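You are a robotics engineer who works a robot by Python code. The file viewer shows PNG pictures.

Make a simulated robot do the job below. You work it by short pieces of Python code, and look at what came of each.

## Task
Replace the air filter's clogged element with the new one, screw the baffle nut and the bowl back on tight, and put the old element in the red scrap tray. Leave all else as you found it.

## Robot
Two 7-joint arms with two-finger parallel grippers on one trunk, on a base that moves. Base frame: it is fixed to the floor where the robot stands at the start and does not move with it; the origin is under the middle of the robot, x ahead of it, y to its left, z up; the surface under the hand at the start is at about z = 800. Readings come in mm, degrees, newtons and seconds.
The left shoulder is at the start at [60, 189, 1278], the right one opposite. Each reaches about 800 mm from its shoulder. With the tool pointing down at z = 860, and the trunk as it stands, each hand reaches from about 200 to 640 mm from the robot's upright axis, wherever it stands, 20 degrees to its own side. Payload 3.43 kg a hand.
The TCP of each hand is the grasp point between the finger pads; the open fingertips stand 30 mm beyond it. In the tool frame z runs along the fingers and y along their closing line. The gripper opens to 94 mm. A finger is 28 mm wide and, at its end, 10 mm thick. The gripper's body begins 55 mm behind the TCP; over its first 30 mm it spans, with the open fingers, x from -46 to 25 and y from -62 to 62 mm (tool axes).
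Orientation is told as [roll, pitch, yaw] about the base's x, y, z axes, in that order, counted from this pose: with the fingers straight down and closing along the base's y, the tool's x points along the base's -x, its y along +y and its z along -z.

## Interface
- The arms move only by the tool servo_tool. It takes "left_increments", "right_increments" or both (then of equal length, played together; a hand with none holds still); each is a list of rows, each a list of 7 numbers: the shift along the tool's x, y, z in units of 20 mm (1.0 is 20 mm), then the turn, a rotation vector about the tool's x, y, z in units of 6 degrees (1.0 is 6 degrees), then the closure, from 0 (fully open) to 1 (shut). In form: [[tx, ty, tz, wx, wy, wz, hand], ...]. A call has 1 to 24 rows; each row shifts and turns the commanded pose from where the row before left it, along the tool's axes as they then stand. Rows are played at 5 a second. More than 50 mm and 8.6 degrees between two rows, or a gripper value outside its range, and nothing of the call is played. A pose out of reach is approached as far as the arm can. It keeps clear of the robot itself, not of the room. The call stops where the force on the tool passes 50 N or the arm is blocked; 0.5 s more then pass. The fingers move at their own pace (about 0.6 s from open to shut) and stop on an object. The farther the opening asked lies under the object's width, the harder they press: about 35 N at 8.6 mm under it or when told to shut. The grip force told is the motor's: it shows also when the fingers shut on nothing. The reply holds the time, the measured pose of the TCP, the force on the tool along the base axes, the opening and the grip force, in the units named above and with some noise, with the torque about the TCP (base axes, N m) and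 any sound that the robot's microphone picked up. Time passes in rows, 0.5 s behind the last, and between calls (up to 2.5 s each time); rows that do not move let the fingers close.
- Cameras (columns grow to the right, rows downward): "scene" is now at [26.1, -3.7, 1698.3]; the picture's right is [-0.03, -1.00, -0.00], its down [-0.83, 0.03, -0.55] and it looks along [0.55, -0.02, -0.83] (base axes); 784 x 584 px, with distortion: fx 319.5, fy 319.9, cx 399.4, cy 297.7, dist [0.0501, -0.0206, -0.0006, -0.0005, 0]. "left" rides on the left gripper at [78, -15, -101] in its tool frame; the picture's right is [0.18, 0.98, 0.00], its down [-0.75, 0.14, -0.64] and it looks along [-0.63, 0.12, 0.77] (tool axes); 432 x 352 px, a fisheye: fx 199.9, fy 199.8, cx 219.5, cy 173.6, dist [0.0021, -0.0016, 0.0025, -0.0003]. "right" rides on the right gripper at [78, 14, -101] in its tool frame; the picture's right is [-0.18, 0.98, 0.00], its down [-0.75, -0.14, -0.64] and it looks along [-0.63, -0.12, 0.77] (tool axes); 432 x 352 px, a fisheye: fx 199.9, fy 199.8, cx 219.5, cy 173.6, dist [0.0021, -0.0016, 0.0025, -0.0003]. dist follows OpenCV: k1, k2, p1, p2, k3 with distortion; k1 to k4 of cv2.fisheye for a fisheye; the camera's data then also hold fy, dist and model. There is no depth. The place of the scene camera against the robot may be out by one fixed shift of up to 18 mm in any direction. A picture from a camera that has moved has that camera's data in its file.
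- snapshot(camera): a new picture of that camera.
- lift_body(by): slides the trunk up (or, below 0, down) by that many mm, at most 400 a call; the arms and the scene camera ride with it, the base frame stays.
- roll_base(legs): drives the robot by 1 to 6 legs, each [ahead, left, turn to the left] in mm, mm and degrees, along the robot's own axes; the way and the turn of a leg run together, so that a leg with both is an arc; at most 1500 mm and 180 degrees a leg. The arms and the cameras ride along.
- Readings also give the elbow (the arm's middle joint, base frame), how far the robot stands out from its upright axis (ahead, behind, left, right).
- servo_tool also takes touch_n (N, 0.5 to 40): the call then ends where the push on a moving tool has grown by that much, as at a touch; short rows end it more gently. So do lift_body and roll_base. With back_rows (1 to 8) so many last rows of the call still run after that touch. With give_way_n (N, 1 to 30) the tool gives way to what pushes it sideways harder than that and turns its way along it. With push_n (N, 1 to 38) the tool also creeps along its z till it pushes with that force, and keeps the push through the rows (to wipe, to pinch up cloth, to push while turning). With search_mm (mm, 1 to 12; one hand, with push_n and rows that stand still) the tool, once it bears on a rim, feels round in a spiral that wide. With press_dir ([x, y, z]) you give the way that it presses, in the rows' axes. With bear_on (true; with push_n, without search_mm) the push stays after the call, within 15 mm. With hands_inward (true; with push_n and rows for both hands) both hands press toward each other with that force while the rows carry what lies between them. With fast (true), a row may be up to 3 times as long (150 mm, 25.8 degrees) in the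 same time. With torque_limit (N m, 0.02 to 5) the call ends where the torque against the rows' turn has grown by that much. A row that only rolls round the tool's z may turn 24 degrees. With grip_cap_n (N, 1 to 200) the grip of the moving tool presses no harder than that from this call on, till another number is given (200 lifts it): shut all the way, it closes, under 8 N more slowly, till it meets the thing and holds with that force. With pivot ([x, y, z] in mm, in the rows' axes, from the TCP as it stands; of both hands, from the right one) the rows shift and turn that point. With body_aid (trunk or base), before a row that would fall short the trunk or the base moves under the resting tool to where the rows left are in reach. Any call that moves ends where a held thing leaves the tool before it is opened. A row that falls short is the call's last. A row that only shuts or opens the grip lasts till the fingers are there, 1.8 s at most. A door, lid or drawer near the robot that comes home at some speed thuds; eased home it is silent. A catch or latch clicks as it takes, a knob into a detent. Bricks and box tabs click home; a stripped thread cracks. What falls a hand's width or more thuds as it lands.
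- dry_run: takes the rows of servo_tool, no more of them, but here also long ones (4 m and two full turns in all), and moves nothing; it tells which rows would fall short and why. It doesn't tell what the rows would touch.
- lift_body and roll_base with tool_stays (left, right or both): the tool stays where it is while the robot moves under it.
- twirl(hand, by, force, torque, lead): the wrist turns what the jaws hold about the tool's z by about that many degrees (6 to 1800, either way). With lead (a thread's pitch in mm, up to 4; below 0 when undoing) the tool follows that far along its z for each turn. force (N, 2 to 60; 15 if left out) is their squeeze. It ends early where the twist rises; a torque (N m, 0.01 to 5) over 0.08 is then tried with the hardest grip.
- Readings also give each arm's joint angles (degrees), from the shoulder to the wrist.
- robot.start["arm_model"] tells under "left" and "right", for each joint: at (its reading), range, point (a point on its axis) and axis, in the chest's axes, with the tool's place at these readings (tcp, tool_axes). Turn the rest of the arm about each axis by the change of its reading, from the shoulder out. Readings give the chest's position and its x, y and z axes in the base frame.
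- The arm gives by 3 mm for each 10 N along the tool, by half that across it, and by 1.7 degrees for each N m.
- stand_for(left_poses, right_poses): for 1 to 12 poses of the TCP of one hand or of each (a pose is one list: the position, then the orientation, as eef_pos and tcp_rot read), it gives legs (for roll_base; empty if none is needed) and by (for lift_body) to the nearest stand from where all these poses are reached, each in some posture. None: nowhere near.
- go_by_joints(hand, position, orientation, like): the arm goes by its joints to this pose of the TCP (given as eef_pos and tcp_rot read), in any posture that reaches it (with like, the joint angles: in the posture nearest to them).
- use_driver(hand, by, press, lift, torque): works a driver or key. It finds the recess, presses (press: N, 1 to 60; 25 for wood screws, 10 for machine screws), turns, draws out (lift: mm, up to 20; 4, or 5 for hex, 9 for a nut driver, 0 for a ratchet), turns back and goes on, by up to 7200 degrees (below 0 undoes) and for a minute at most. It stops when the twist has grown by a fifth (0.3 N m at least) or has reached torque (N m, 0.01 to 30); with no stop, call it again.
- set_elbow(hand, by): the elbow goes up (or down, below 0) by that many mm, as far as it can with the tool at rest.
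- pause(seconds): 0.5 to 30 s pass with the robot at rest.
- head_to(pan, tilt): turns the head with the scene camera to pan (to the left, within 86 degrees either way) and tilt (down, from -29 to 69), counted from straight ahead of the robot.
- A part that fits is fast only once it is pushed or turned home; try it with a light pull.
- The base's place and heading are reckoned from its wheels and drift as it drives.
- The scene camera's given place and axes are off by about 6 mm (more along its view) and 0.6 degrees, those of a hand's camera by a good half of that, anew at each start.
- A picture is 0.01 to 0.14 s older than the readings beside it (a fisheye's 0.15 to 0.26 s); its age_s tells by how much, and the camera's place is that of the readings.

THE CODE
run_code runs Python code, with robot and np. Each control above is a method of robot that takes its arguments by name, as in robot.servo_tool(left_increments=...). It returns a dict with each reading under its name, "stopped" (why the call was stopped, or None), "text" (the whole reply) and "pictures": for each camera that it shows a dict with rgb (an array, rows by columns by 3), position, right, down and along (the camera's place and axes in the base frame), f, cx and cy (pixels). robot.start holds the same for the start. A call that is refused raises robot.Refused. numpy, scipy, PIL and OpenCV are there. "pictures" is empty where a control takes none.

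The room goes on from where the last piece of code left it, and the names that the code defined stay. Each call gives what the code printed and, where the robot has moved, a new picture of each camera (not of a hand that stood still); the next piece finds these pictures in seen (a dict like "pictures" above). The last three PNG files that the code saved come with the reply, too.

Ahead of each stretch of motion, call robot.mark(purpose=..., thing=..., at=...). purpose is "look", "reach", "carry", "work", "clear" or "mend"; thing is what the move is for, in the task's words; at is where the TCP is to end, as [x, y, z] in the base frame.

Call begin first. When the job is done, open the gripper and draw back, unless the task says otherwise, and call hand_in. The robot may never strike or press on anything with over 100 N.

Request:
begin()

```text
The code runs in /workdir/runs/start0.
clock: 0.0
left_eef_pos: [408.0, 72.5, 1078.2]
left_tcp_rot: [0.0, 0.0, 0.1]
left_contact_force: [0.6, 0.6, -0.1]
left_ft_torque: [-0.02, -0.01, -0.01]
left_opening: 94.0
left_finger_force: 0.0
left_joint angles: [-18.6, 24.8, 21.9, 104.9, 0.0, 28.3, 18.6]
left_elbow: [258.9, 120.6, 1507.4]
right_eef_pos: [332.4, -247.3, 1075.8]
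right_tcp_rot: [0.0, 0.1, 0.0]
right_contact_force: [-0.1, -0.1, 0.2]
right_ft_torque: [0.02, 0.01, 0.0]
right_opening: 94.0
right_finger_force: 0.0
right_joint angles: [12.3, 15.2, 24.5, 124.7, 0.0, 15.6, -12.3]
right_elbow: [225.4, -222.4, 1533.1]
trunk travel left (down, up): [-850.0, 140.0]
robot x, y, heading: [1.7, -0.3, -0.1]
stands out: [459.0, 230.0, 271.0, 310.0]
chest position: [1.3, -0.8, 1278.1]
chest axes: [[1.0, 0.0, -0.0014], [0.0, 1.0, 0.0005], [0.0014, -0.0005, 1.0]]
head pan, tilt: [-1.9, 56.5]
at 0 s; pictures: scene, right, left
```

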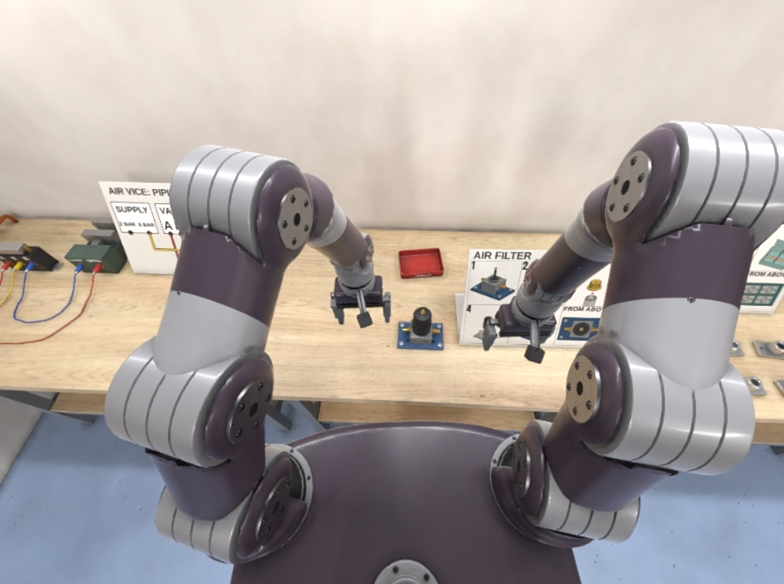

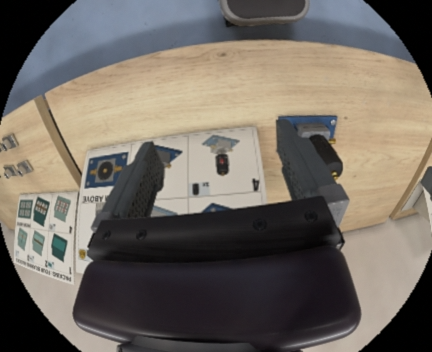

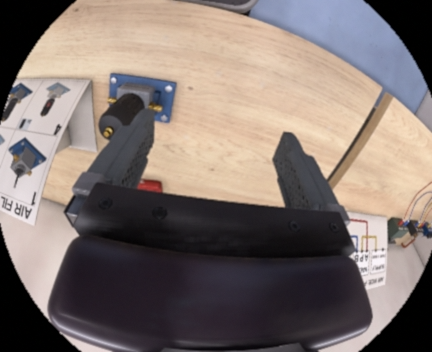

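```python
import numpy as np, cv2
from PIL import Image
print(robot.start.keys())
P=robot.start['pictures']
for k,v in P.items():
    print(k,{a:(b if a!='rgb' else b.shape) for a,b in v.items()})
def crop(p,box,s,name):
    im=Image.fromarray(p['rgb']).crop(box)
    im=im.resize((int(im.width*s),int(im.height*s)),Image.BICUBIC); im.save(name)
crop(P['scene'],(310,220,630,370),4,'a.png')
crop(P['right'],(60,100,360,240),4,'b.png')
crop(P['left'],(0,50,220,230),5,'c.png')
print(robot.start['arm_model'])
```

```text
dict_keys(['stopped', 'text', 'clock', 'left_eef_pos', 'left_tcp_rot', 'left_contact_force', 'left_ft_torque', 'left_opening', 'left_finger_force', 'left_joint angles', 'left_elbow', 'right_eef_pos', 'right_tcp_rot', 'right_contact_force', 'right_ft_torque', 'right_opening', 'right_finger_force', 'right_joint angles', 'right_elbow', 'trunk travel left (down, up)', 'robot x, y, heading', 'stands out', 'chest position', 'chest axes', 'head pan, tilt', 'pictures', 'arm_model'])
scene {'position': array([  26.1,   -3.7, 1698.3]), 'right': array([-3.380e-02, -9.994e-01, -5.000e-04]), 'down': array([-0.8339,  0.0285, -0.5511]), 'along': array([ 0.5508, -0.0182, -0.8344]), 'f': 319.5, 'cx': 399.4, 'cy': 297.7, 'fy': 319.9, 'dist': array([ 0.0501, -0.0206, -0.0006, -0.0005,  0.    ]), 'model': 'radial', 'age_s': 0.109, 'rgb': (584, 784, 3)}
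right {'position': array([ 254.1, -233.4, 1174.7]), 'right': array([0.1825, 0.9832, 0.0013]), 'down': array([ 0.7542, -0.1409,  0.6413]), 'along': array([ 0.6307, -0.1161, -0.7672]), 'f': 199.9, 'cx': 219.5, 'cy': 173.6, 'fy': 199.8, 'dist': array([ 0.0021, -0.0016,  0.0025, -0.0003]), 'model': 'fisheye', 'age_s': 0.182, 'rgb': (352, 432, 3)}
left {'position': array([ 328.8,   57.5, 1179.7]), 'right': array([-1.844e-01,  9.828e-01,  5.000e-04]), 'down': array([0.7548, 0.1413, 0.6406]), 'along': array([ 0.6296,  0.1185, -0.7679]), 'f': 199.9, 'cx': 219.5, 'cy': 173.6, 'fy': 199.8, 'dist': array([ 0.0021, -0.0016,  0.0025, -0.0003]), 'model': 'fisheye', 'age_s': 0.227, 'rgb': (352, 432, 3)}
{'left': {'at': [-18.56, 24.76, 21.94, 104.92, -0.02, 28.35, 18.58], 'range': [[-129.0, 129.0], [-18.0, 155.0], [-26.0, 95.0], [2.0, 147.0], [-164.0, 164.0], [-115.0, 55.0], [-172.0, 172.0]], 'point': [[58.3, 189.5, -99.6], [58.2, 189.5, 0.4], [121.0, 168.4, 144.7], [253.0, 124.1, 228.5], [321.0, 101.3, 168.9], [404.1, 73.4, 7.3], [404.2, 73.3, -62.7]], 'axis': [[-0.0014, 0.0005, 1.0], [0.3183, 0.948, -0.0001], [0.3183, 0.948, -0.0001], [0.3183, 0.948, -0.0001], [-0.4518, 0.1518, 0.8791], [0.3186, 0.9479, 0.0001], [-0.002, 0.0005, 1.0]], 'slides': [False, False, False, False, False, False, False], 'tcp': [404.5, 73.3, -197.7], 'tool_axes': [[-1.0, 0.0, -0.002], [0.0, 1.0, -0.0005], [0.002, -0.0005, -1.0]]}, 'right': {'at': [12.29, 15.22, 24.46, 124.72, 0.02, 15.58, -12.3], 'range': [[-129.0, 129.0], [-18.0, 155.0], [-26.0, 95.0], [2.0, 147.0], [-164.0, 164.0], [-115.0, 55.0], [-172.0, 172.0]], 'point': [[58.3, -188.2, -99.4], [58.2, -188.1, 0.6], [98.7, -196.9, 153.8], [223.7, -224.1, 254.1], [279.2, -236.2, 180.1], [327.7, -246.9, 3.1], [327.9, -246.9, -66.9]], 'axis': [[0.0014, -0.0005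, -1.0], [0.2128, 0.9771, -0.0002], [0.2128, 0.9771, -0.0002], [0.2128, 0.9771, -0.0002], [0.2642, -0.0578, -0.9627], [0.2131, 0.977, -0.0001], [0.0019, -0.0006, -1.0]], 'slides': [False, False, False, False, False, False, False], 'tcp': [328.1, -247.0, -201.9], 'tool_axes': [[-1.0, 0.0, -0.0019], [0.0, 1.0, -0.0006], [0.0019, -0.0006, -1.0]]}}
at 0 s; pictures: a.png, b.png, c.png
```

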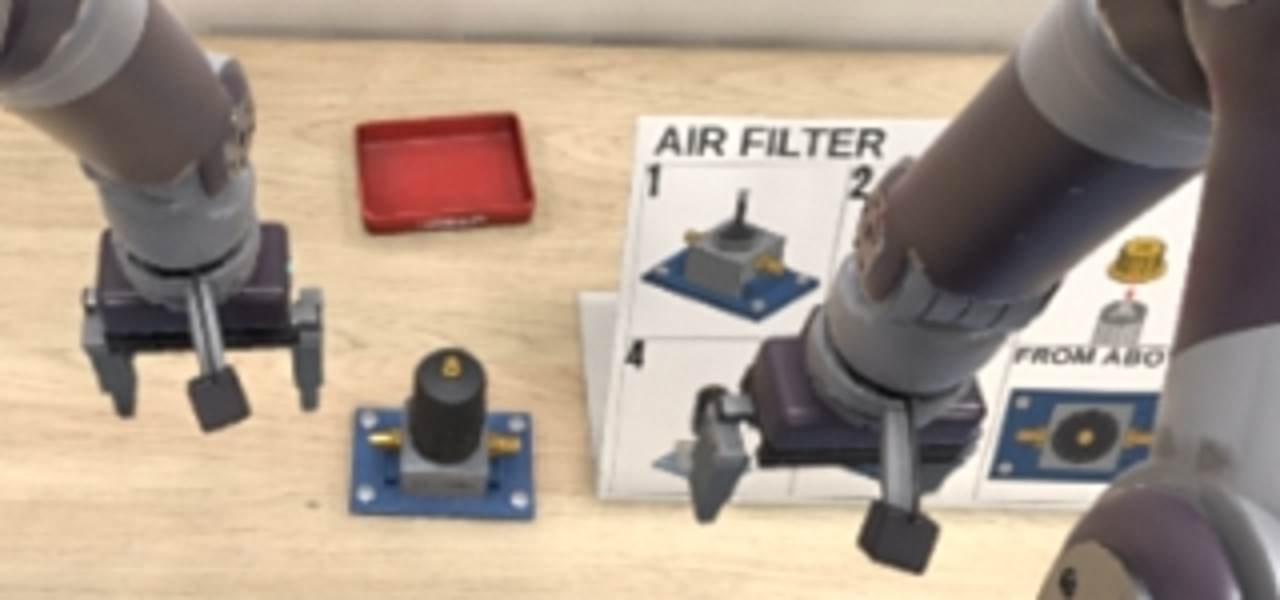

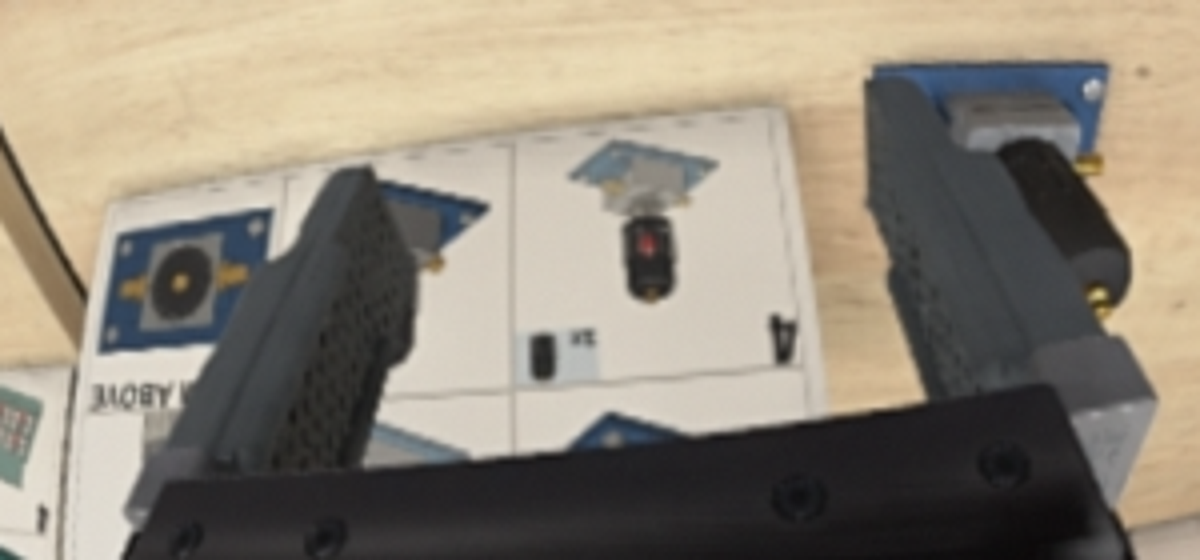

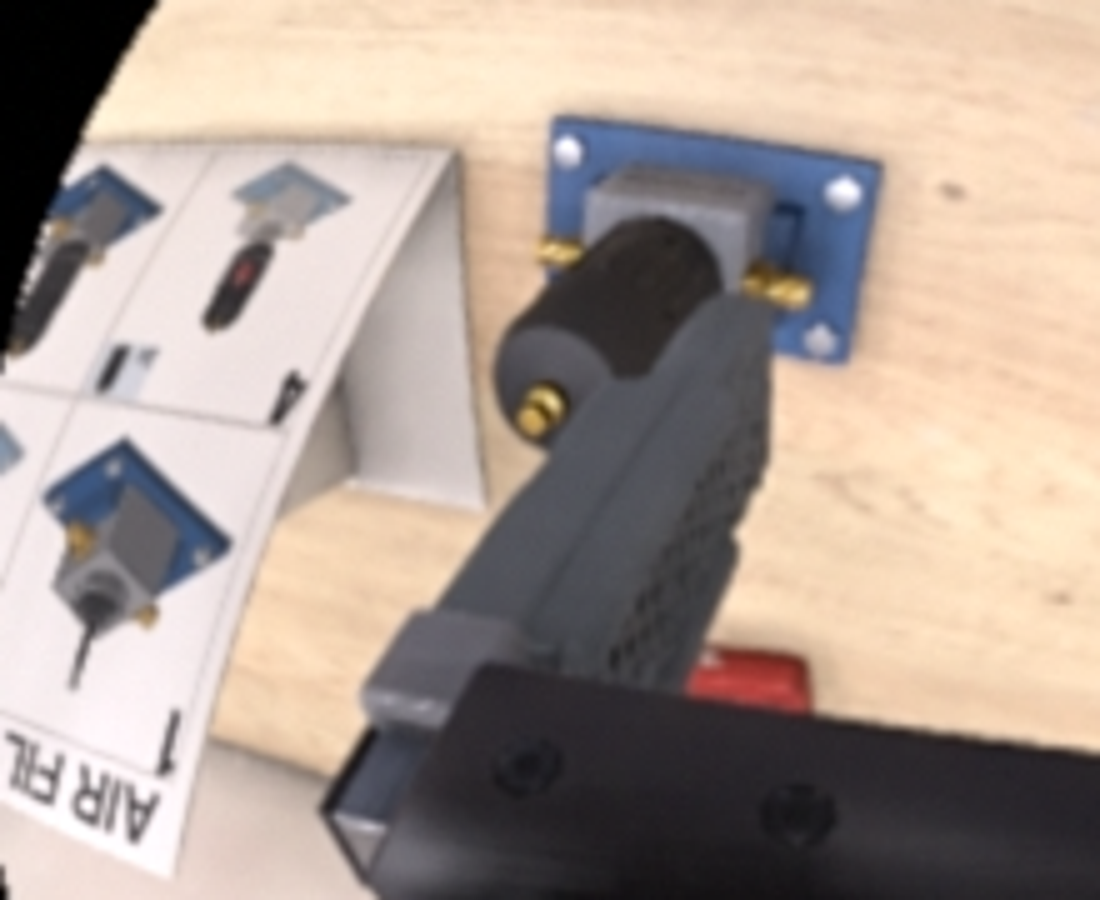

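```python
from scipy.spatial.transform import Rotation as Rot
def K(p): return np.array([[p['f'],0,p['cx']],[0,p['fy'],p['cy']],[0,0,1.]])
def Rc(p): return np.array([p['right'],p['down'],p['along']]).T
def ray(p,u,v):
    pt=np.array([[[u,v]]],float)
    if p['model']=='fisheye': n=cv2.fisheye.undistortPoints(pt,K(p),np.array(p['dist'],float).reshape(4,1))
    else: n=cv2.undistortPoints(pt,K(p),np.array(p['dist'],float))
    d=Rc(p)@np.array([n[0,0,0],n[0,0,1],1]); return d/np.linalg.norm(d)
def onz(p,u,v,z):
    d=ray(p,u,v); o=np.array(p['position']); return o+d*(z-o[2])/d[2]
def proj(p,X):
    X=np.atleast_2d(np.array(X,float)); c=(X-p['position'])@Rc(p)
    if p['model']=='fisheye':
        r=np.hypot(c[:,0],c[:,1]); th=np.arctan2(r,c[:,2]); k=p['dist']
        td=th*(1+k[0]*th**2+k[1]*th**4+k[2]*th**6+k[3]*th**8)
        return np.c_[p['f']*td*c[:,0]/r+p['cx'],p['fy']*td*c[:,1]/r+p['cy']]
    return cv2.projectPoints(c,np.zeros(3),np.zeros(3),K(p),np.array(p['dist'],float))[0][:,0]
def tri(obs):
    A=np.zeros((3,3));b=np.zeros(3)
    for p,u,v in obs:
        d=ray(p,u,v);M=np.eye(3)-np.outer(d,d);A+=M;b+=M@p['position']
    X=np.linalg.solve(A,b)
    return X,[np.round(proj(p,X)[0]-[u,v],1) for p,u,v in obs]
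np.set_printoptions(precision=1,suppress=True)
S,L,Rr=P['scene'],P['left'],P['right']
sc=lambda x,y:(310+x/4-.5,220+y/4-.5)
lc=lambda x,y:(x/5-.5,50+y/5-.5)
rc=lambda x,y:(60+x/4-.5,100+y/4-.5)
print('drain',tri([(S,*sc(451,364)),(L,*lc(538,414)),(Rr,*rc(1105,305))]))
print('bolt near-left',tri([(S,*sc(366,493)),(L,*lc(843,192)),(Rr,*rc(1092,90))]))
print('bolt near-right',tri([(S,*sc(519,498)),(L,*lc(568,150))]))
print('bolt far-left',tri([(S,*sc(368,418)),(L,*lc(820,340))]))
print('knot',tri([(S,*sc(313,505)),(L,*lc(950,190)),(Rr,*rc(1143,72))]))
for q in [(357,125),(517,113),(535,205),(365,218)]: print('tray',onz(S,*sc(*q),820))
for q in [(598,497),(580,293)]: print('board',onz(S,*sc(*q),800))
print(tri([(S,*sc(640,118)),(L,*lc(175,875))]))
print('hidden by left hand',onz(S,360,290,800),onz(S,340,240,800))
crop(S,(0,130,400,420),3,'a.png')
crop(S,(440,200,784,420),3.5,'b.png')
crop(L,(200,50,432,320),4,'c.png')
```

```text
drain (array([473.6, -79.6, 952.2]), [array([-0.4,  0.4]), array([-1.1,  2.1]), array([-0.2, -1.4])])
bolt near-left (array([445.5, -21.2, 815.8]), [array([-0.3, -0. ]), array([-1.5,  2.4]), array([ 0.3, -2.3])])
bolt near-right (array([ 434.4, -136. ,  815. ]), [array([-0.4,  1.1]), array([-0.9,  1.5])])
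bolt far-left (array([507.8, -25.4, 813.5]), [array([-0.2,  0.9]), array([-0.6,  1.3])])
knot (array([442.2,  18.6, 805.6]), [array([-0.1, -0.2]), array([-1.2,  2.2]), array([ 0.4, -2.2])])
tray [810.5 -27.4 820. ]
tray [ 819.9 -174.4  820. ]
tray [ 713.  -179.3  820. ]
tray [703.9 -30.9 820. ]
board [ 443.7 -200.5  800. ]
board [ 632.8 -211.2  800. ]
(array([ 594.2, -208.7, 1060.5]), [array([0.2, 0.3]), array([0.2, 0.4])])
hidden by left hand [655.2 110.3 800. ] [889.7 193.9 800. ]
at 0 s; pictures: a.png, b.png, c.png
```

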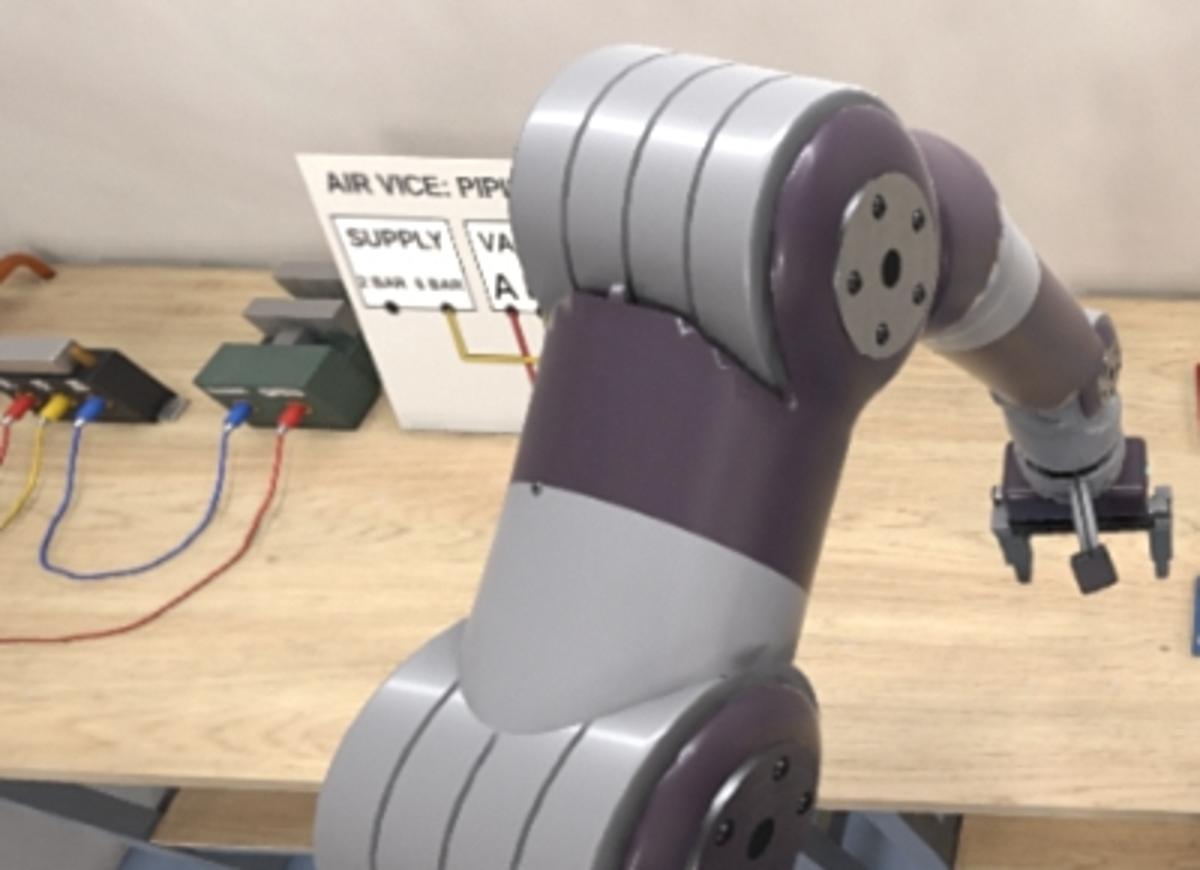

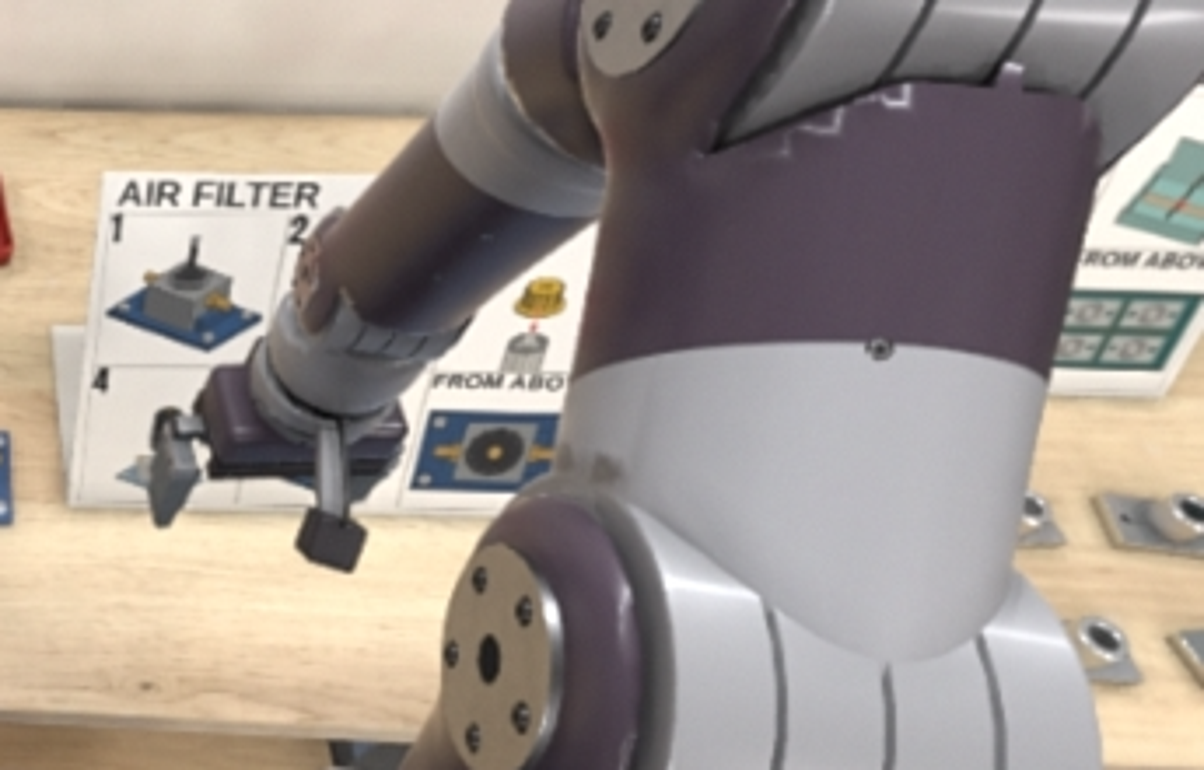

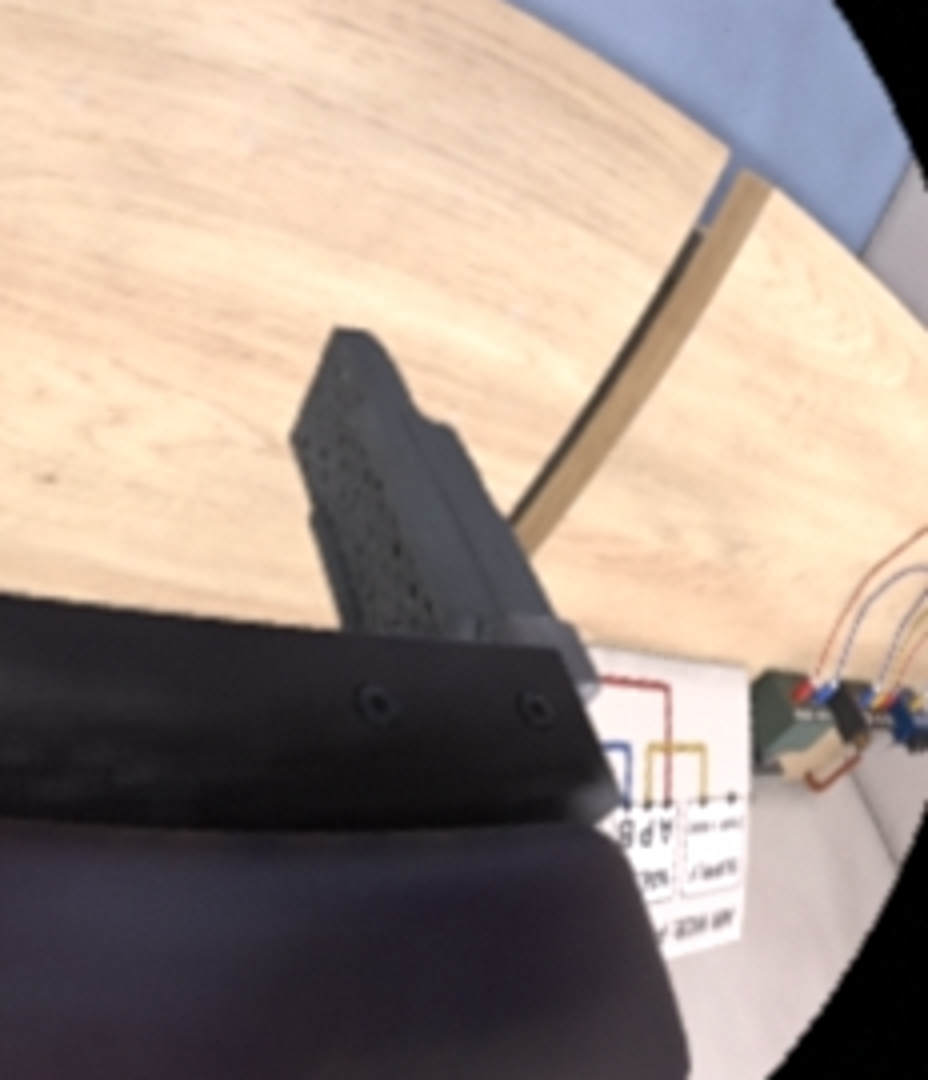

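```python
print('edge',onz(S,300,399,800),onz(S,400,403,800),onz(S,520,408,800))
print('back',onz(S,400,231,800))
print('base front',[onz(Rr,265,24,z) for z in (100,200,300,400)])
for z in (100,200,300,400): print([onz(Rr,u,v,z) for u,v in [(224,10),(306,10)]], onz(L,245,12,z))
for nm,kw in [('L tray',dict(left_poses=[[762,-103,870,0,0,0],[473,-79,900,0,0,0],[730,130,850,0,0,0]])),
              ('L tray tilt',dict(left_poses=[[745,-90,870,0,-35,-20]])),
              ('R tray',dict(right_poses=[[762,-103,870,0,0,0],[473,-79,900,0,0,0]])),
              ('L elem',dict(left_poses=[[730,130,850,0,0,0],[473,-79,1000,0,0,0]]))]:
    try: print(nm,robot.stand_for(**kw))
    except Exception as e: print(nm,e)
crop(S,(300,400,560,440),4,'a.png')
crop(Rr,(150,0,380,80),4,'b.png')
crop(S,(320,230,410,330),9,'c.png')
```

```text
edge [293.1 262.8 800. ] [271.7 -13.2 800. ] [ 248.8 -339.1  800. ]
back [929.9 -36.2 800. ]
base front [array([228.5,   2.1, 100. ]), array([230.9, -19.8, 200. ]), array([233.2, -41.7, 300. ]), array([235.6, -63.6, 400. ])]
[array([ 129.2, -186.7,  100. ]), array([155.1, 232.3, 100. ])] [181.8 157.  100. ]
[array([ 140.8, -191. ,  200. ]), array([164.3, 188.9, 200. ])] [195.4 147.8 200. ]
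[array([ 152.4, -195.4,  300. ]), array([173.5, 145.6, 300. ])] [209.1 138.6 300. ]
[array([ 164.1, -199.7,  400. ]), array([182.7, 102.3, 400. ])] [222.7 129.3 400. ]
L tray {'stopped': None, 'text': 'legs: [[75.0, 75.0, 0.0], [0.0, 0.0, -90.0]]\nby: -200.0', 'legs': [[75.0, 75.0, 0.0], [0.0, 0.0, -90.0]], 'by': -200.0, 'pictures': {}}
L tray tilt {'stopped': None, 'text': 'legs: [[0.0, 0.0, -60.0]]\nby: -100.0', 'legs': [[0.0, 0.0, -60.0]], 'by': -100.0, 'pictures': {}}
R tray {'stopped': None, 'text': 'legs: [[75.0, -75.0, 0.0], [0.0, 0.0, 90.0]]\nby: -200.0', 'legs': [[75.0, -75.0, 0.0], [0.0, 0.0, 90.0]], 'by': -200.0, 'pictures': {}}
L elem {'stopped': None, 'text': 'legs: [[75.0, 75.0, 0.0], [0.0, 0.0, -90.0]]\nby: -200.0', 'legs': [[75.0, 75.0, 0.0], [0.0, 0.0, -90.0]], 'by': -200.0, 'pictures': {}}
at 0 s; pictures: scene, a.png, b.png, c.png
```

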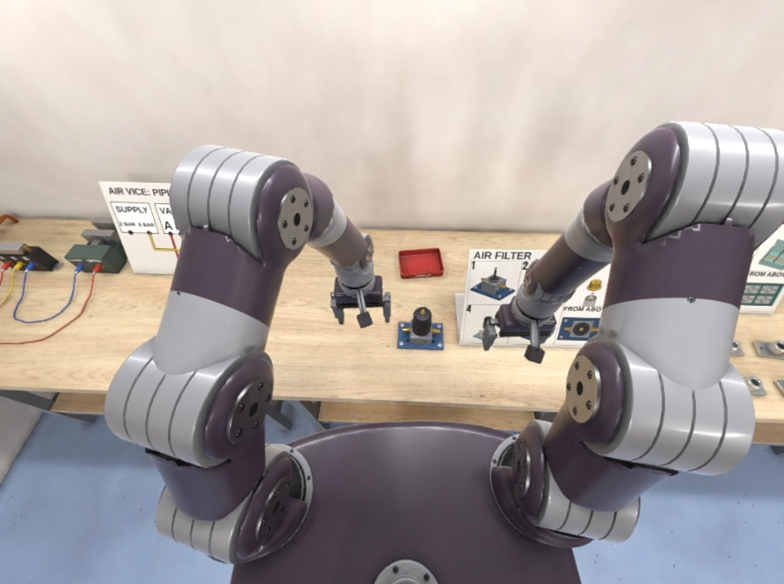

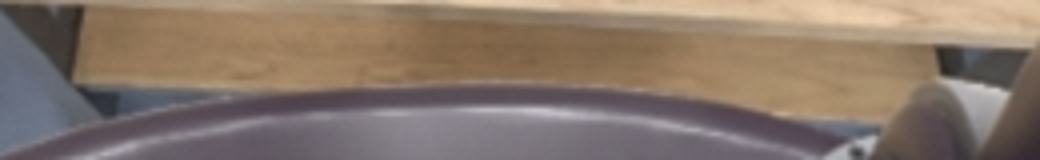

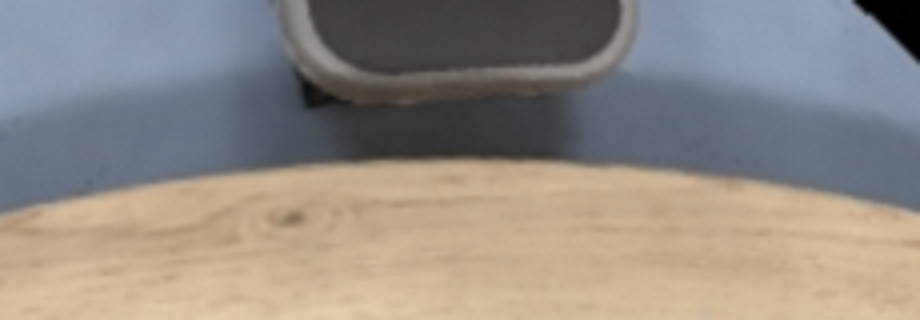

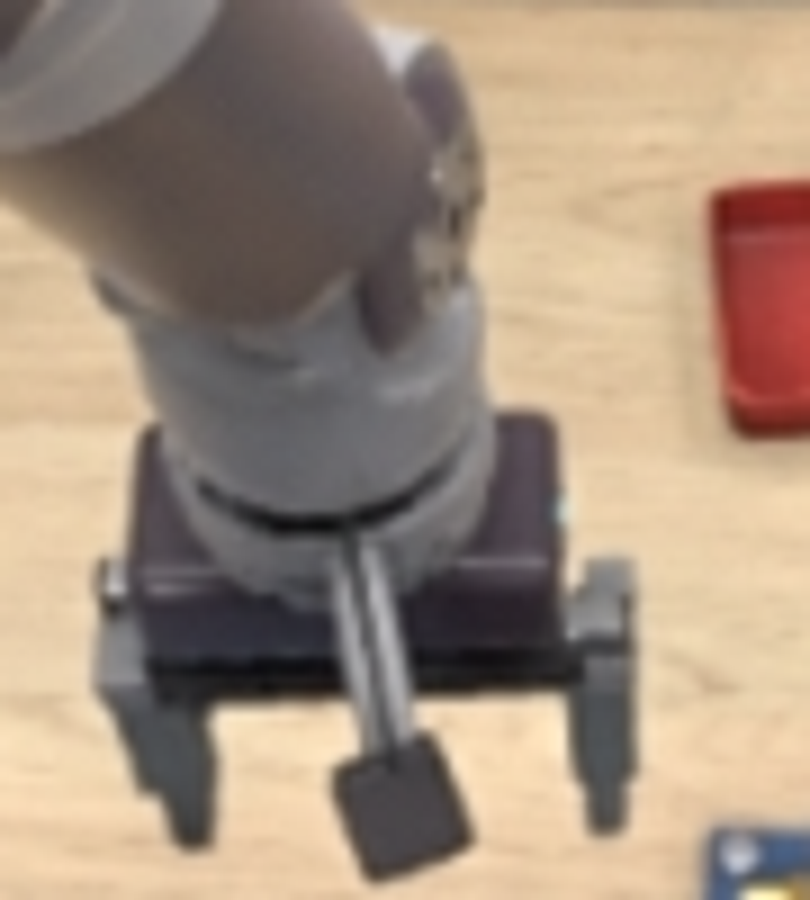

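```python
R0=np.diag([-1.,1,-1])
def Rof(rpy): return Rot.from_euler('xyz',rpy,degrees=True).as_matrix()@R0
def rpyof(R): return Rot.from_matrix(R@R0).as_euler('xyz',degrees=True)
st=dict(robot.start)
def upd(r,show=True):
    global st
    for k,v in r.items():
        if k!='pictures': st[k]=v
    if show: print(r['text'])
    return r
def pose(h): return np.array(st[h+'_eef_pos'],float),Rof(st[h+'_tcp_rot'])
def rows_from(p,R,pts):
    out=[]
    for q,Q,g in pts:
        d=R.T@(np.array(q)-p)/20; w=Rot.from_matrix(R.T@Q).as_rotvec(degrees=True)/6
        out.append([*map(float,d),*map(float,w),float(g)]); p=np.array(q,float);R=Q
    return out
def path(h,wps,g,step=30,rstep=7,start=None):
    # wps: list of (pos, rpy or None[, grip[, step]])
    p,R=start if start else pose(h); p0,Rs=p.copy(),R.copy(); pts=[]
    for w in wps:
        q=np.array(w[0],float); Q=R if w[1] is None else Rof(w[1]); g2=w[2] if len(w)>2 and w[2] is not None else g
        s=w[3] if len(w)>3 else step
        rv=Rot.from_matrix(R.T@Q).as_rotvec()
        n=int(max(1,np.ceil(np.linalg.norm(q-p)/s),np.ceil(np.degrees(np.linalg.norm(rv))/rstep)))
        for i in range(1,n+1):
            t=i/n; pts.append((p+(q-p)*t,R@Rot.from_rotvec(rv*t).as_matrix(),g+(g2-g)*t))
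        p,R,g=q,Q,g2
    return rows_from(p0,Rs,pts)
def brief(h):
    print(h,'pos',st[h+'_eef_pos'],'rot',st[h+'_tcp_rot'],'F',st[h+'_contact_force'],'T',st[h+'_ft_torque'],'open',st[h+'_opening'],'grip',st[h+'_finger_force'],'J',st[h+'_joint angles'])
def servo(h,rows,**kw):
    r=robot.servo_tool(**{h+'_increments':rows},**kw); upd(r,False); print('stopped:',r['stopped']); brief(h); return r
robot.mark(purpose='reach',thing='bowl',at=[497,-8,1078])
r=upd(robot.roll_base(legs=[[85,-50,-4]]))
```

```text
clock: 1.7
left_eef_pos: [493.9, -12.8, 1078.6]
left_tcp_rot: [0.1, 0.1, -4.2]
left_contact_force: [-1.2, 0.5, 0.7]
left_ft_torque: [0.0, -0.01, 0.02]
left_opening: 94.0
left_finger_force: 0.0
left_joint angles: [-18.6, 24.7, 22.0, 105.0, -0.1, 28.4, 18.7]
left_elbow: [348.5, 50.4, 1505.7]
right_eef_pos: [394.6, -326.3, 1073.5]
right_tcp_rot: [0.1, 0.1, -4.2]
right_contact_force: [-0.7, 0.2, -0.3]
right_ft_torque: [0.01, 0.0, 0.0]
right_opening: 94.0
right_finger_force: 0.0
right_joint angles: [12.3, 15.1, 24.5, 124.8, 0.1, 15.6, -12.5]
right_elbow: [292.6, -294.1, 1529.6]
trunk travel left (down, up): [-850.0, 140.0]
robot x, y, heading: [83.0, -56.4, -4.1]
stands out: [459.0, 253.0, 271.0, 311.0]
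chest position: [85.1, -55.9, 1277.0]
chest axes: [[0.9973, -0.0731, -0.0018], [0.0731, 0.9973, 0.0009], [0.0017, -0.001, 1.0]]
head pan, tilt: [-1.9, 56.5]
at 2 s; pictures: scene, right, left
```

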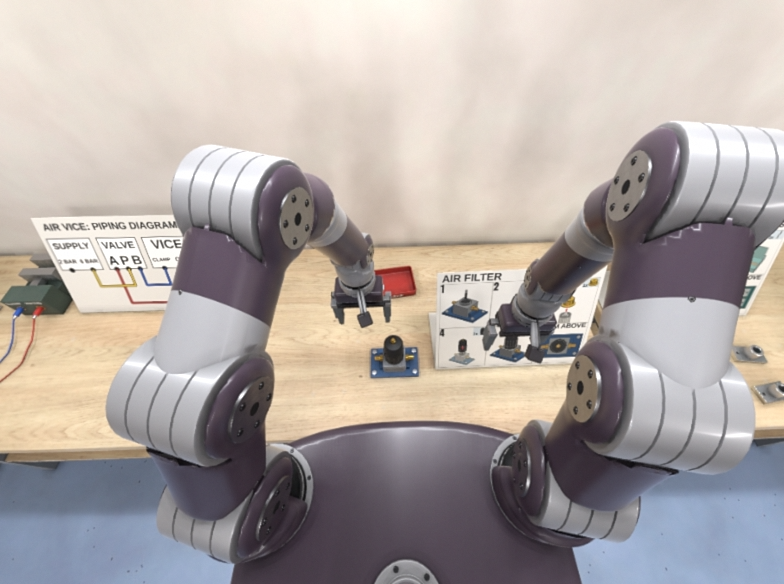

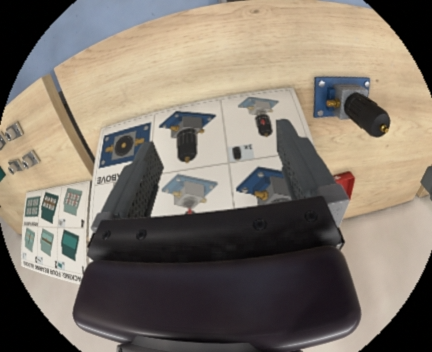

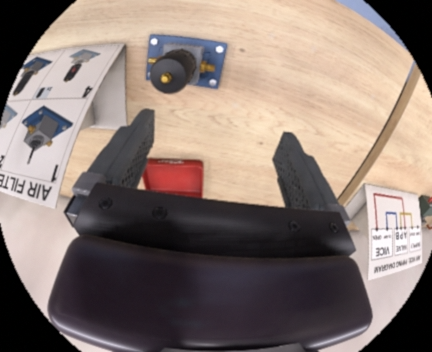

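```python
P1=dict(seen); S1,L1,R1=P1['scene'],P1['left'],P1['right']
crop(S1,(270,230,630,400),3.5,'a.png')
crop(R1,(0,20,432,300),3,'b.png')
crop(L1,(0,10,432,270),3,'c.png')
```

```text
at 2 s; pictures: a.png, b.png, c.png
```

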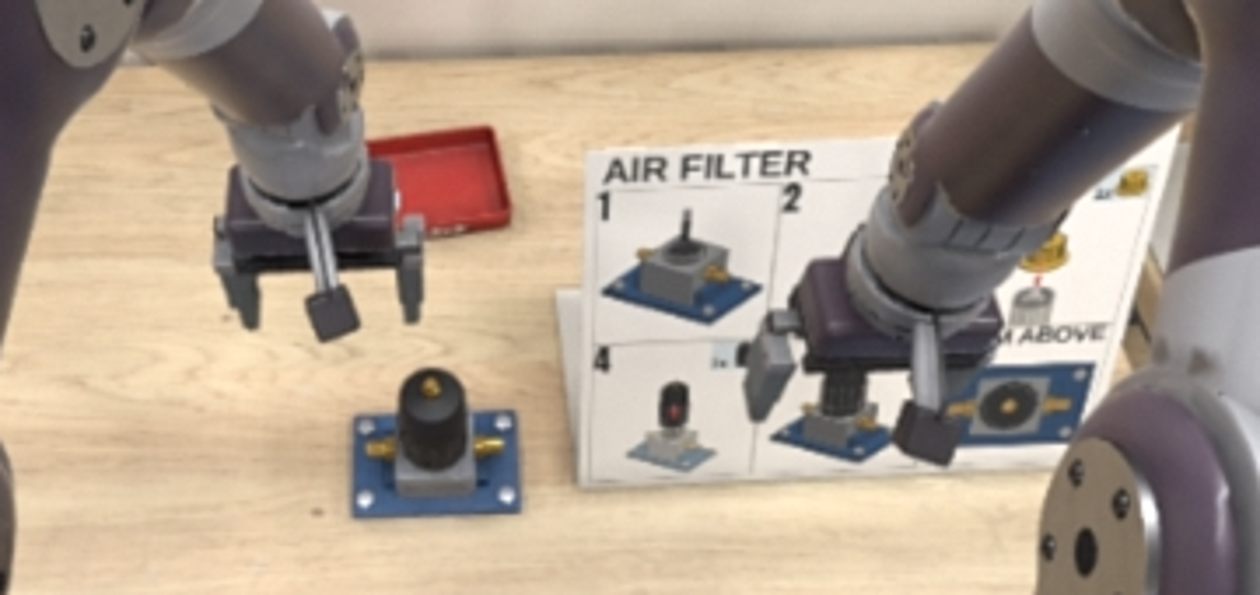

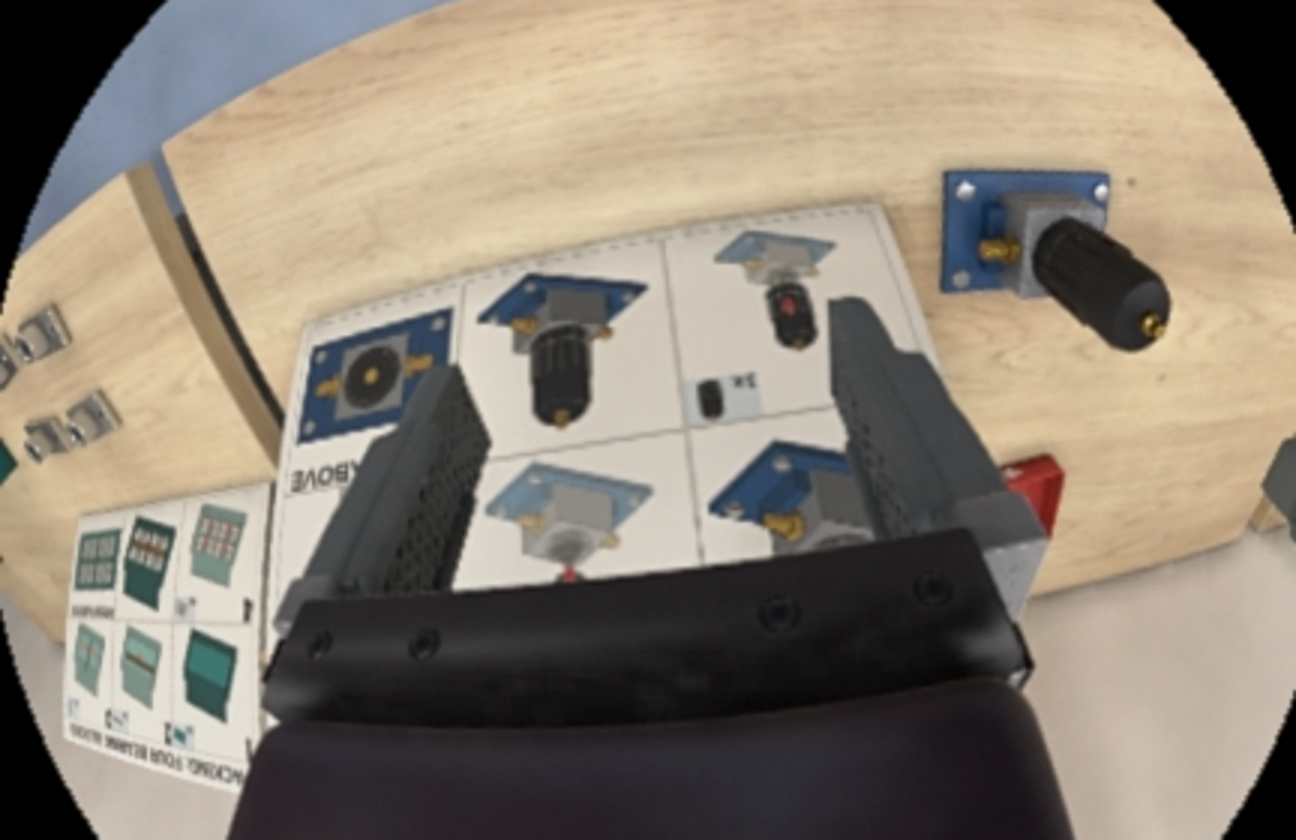

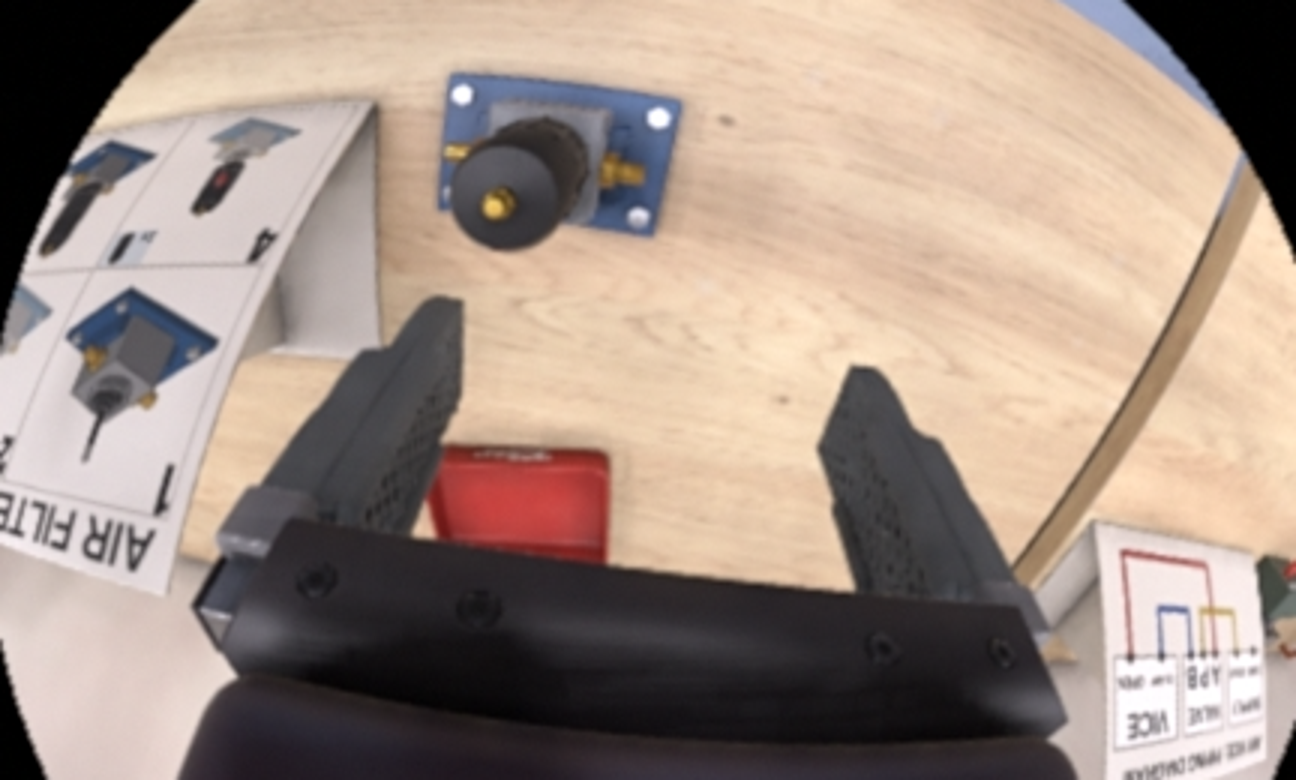

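```python
robot.mark(purpose='look',thing='new element',at=st['left_eef_pos'])
r=upd(robot.head_to(pan=70,tilt=35),False)
SL=r['pictures'].get('scene') or robot.snapshot(camera='scene')['pictures']['scene']
Image.fromarray(SL['rgb']).resize((1568,1168),Image.BICUBIC).save('a.png')
```

```text
at 4 s; pictures: scene, a.png
```

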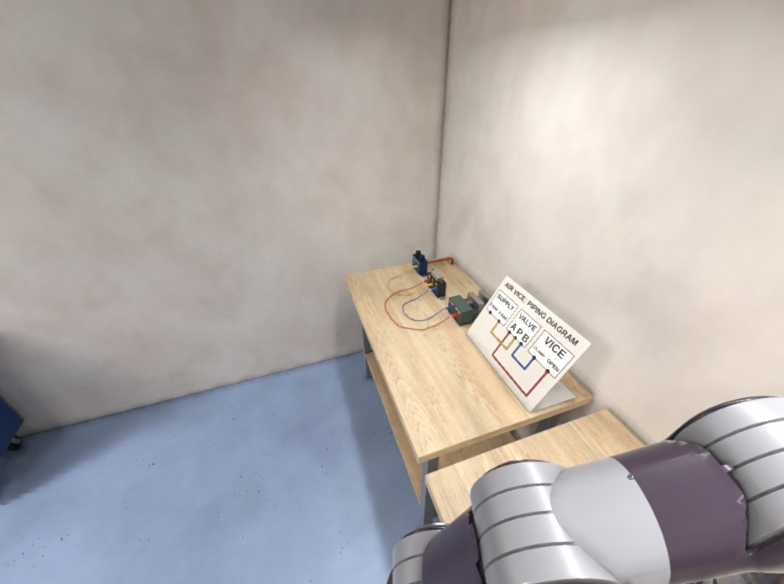

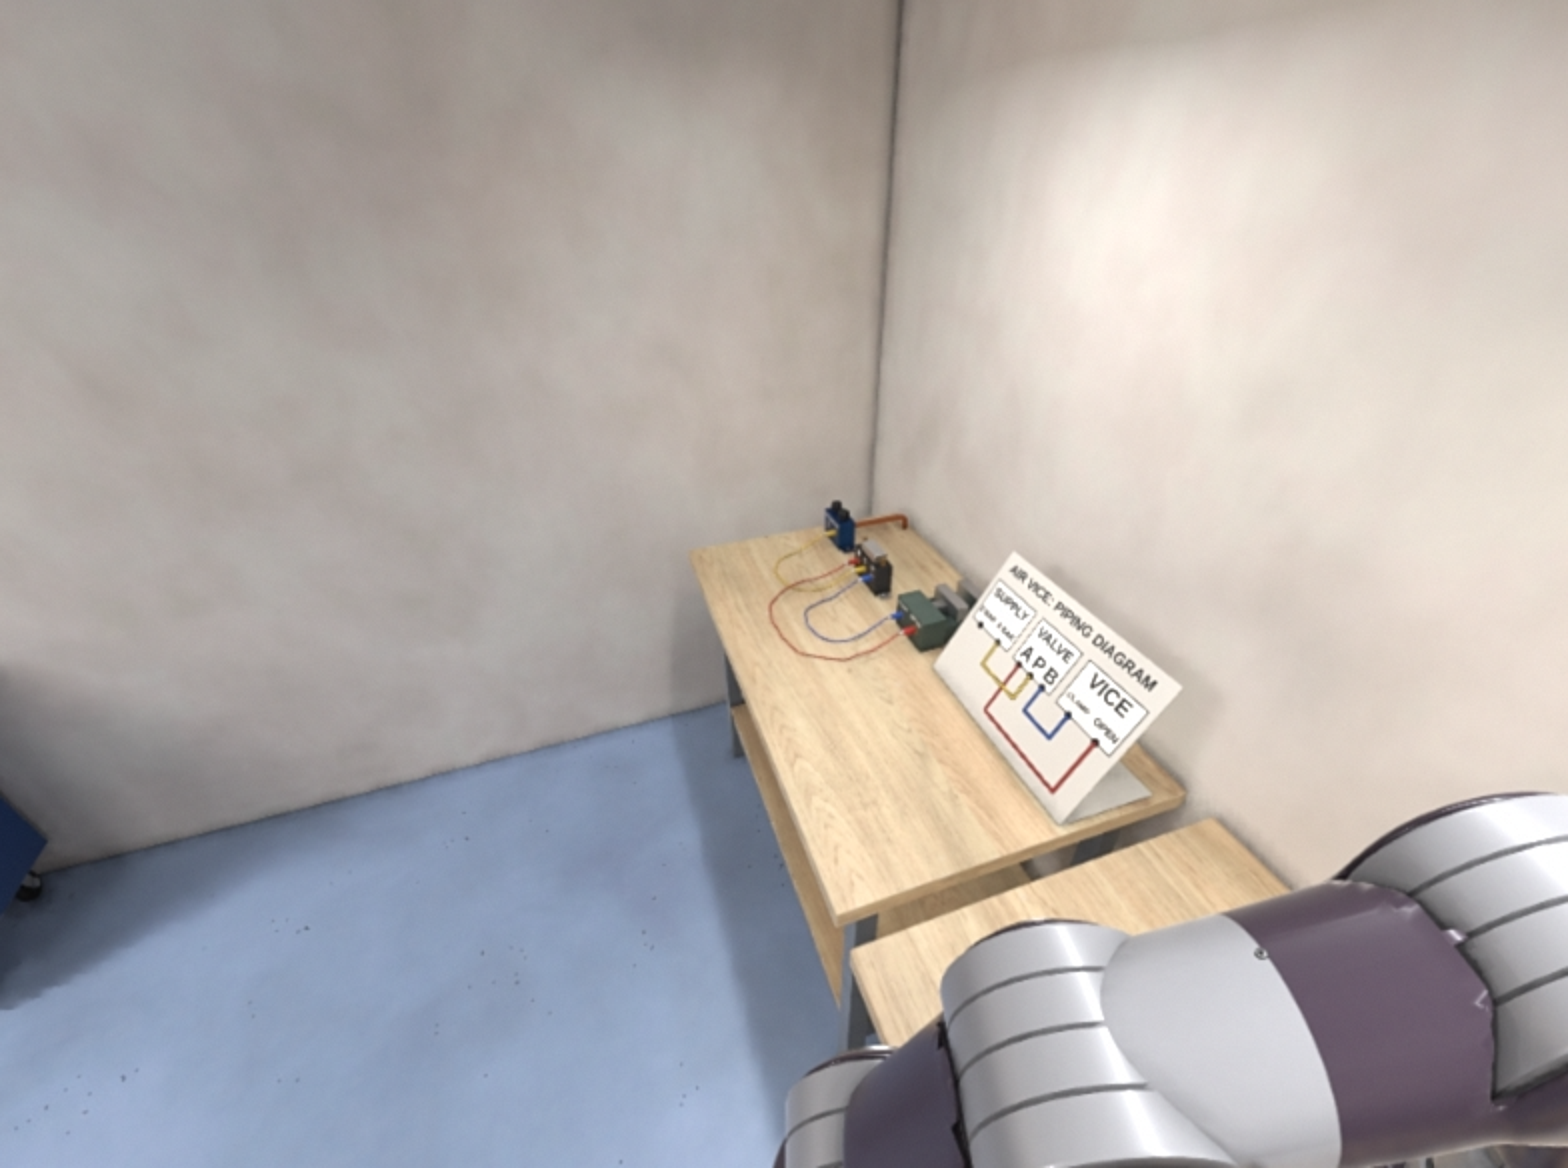

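```python
r=upd(robot.head_to(pan=-80,tilt=35),False)
SR=r['pictures'].get('scene') or robot.snapshot(camera='scene')['pictures']['scene']
Image.fromarray(SR['rgb']).resize((1568,1168),Image.BICUBIC).save('a.png')
```

```text
at 6 s; pictures: scene, a.png
```

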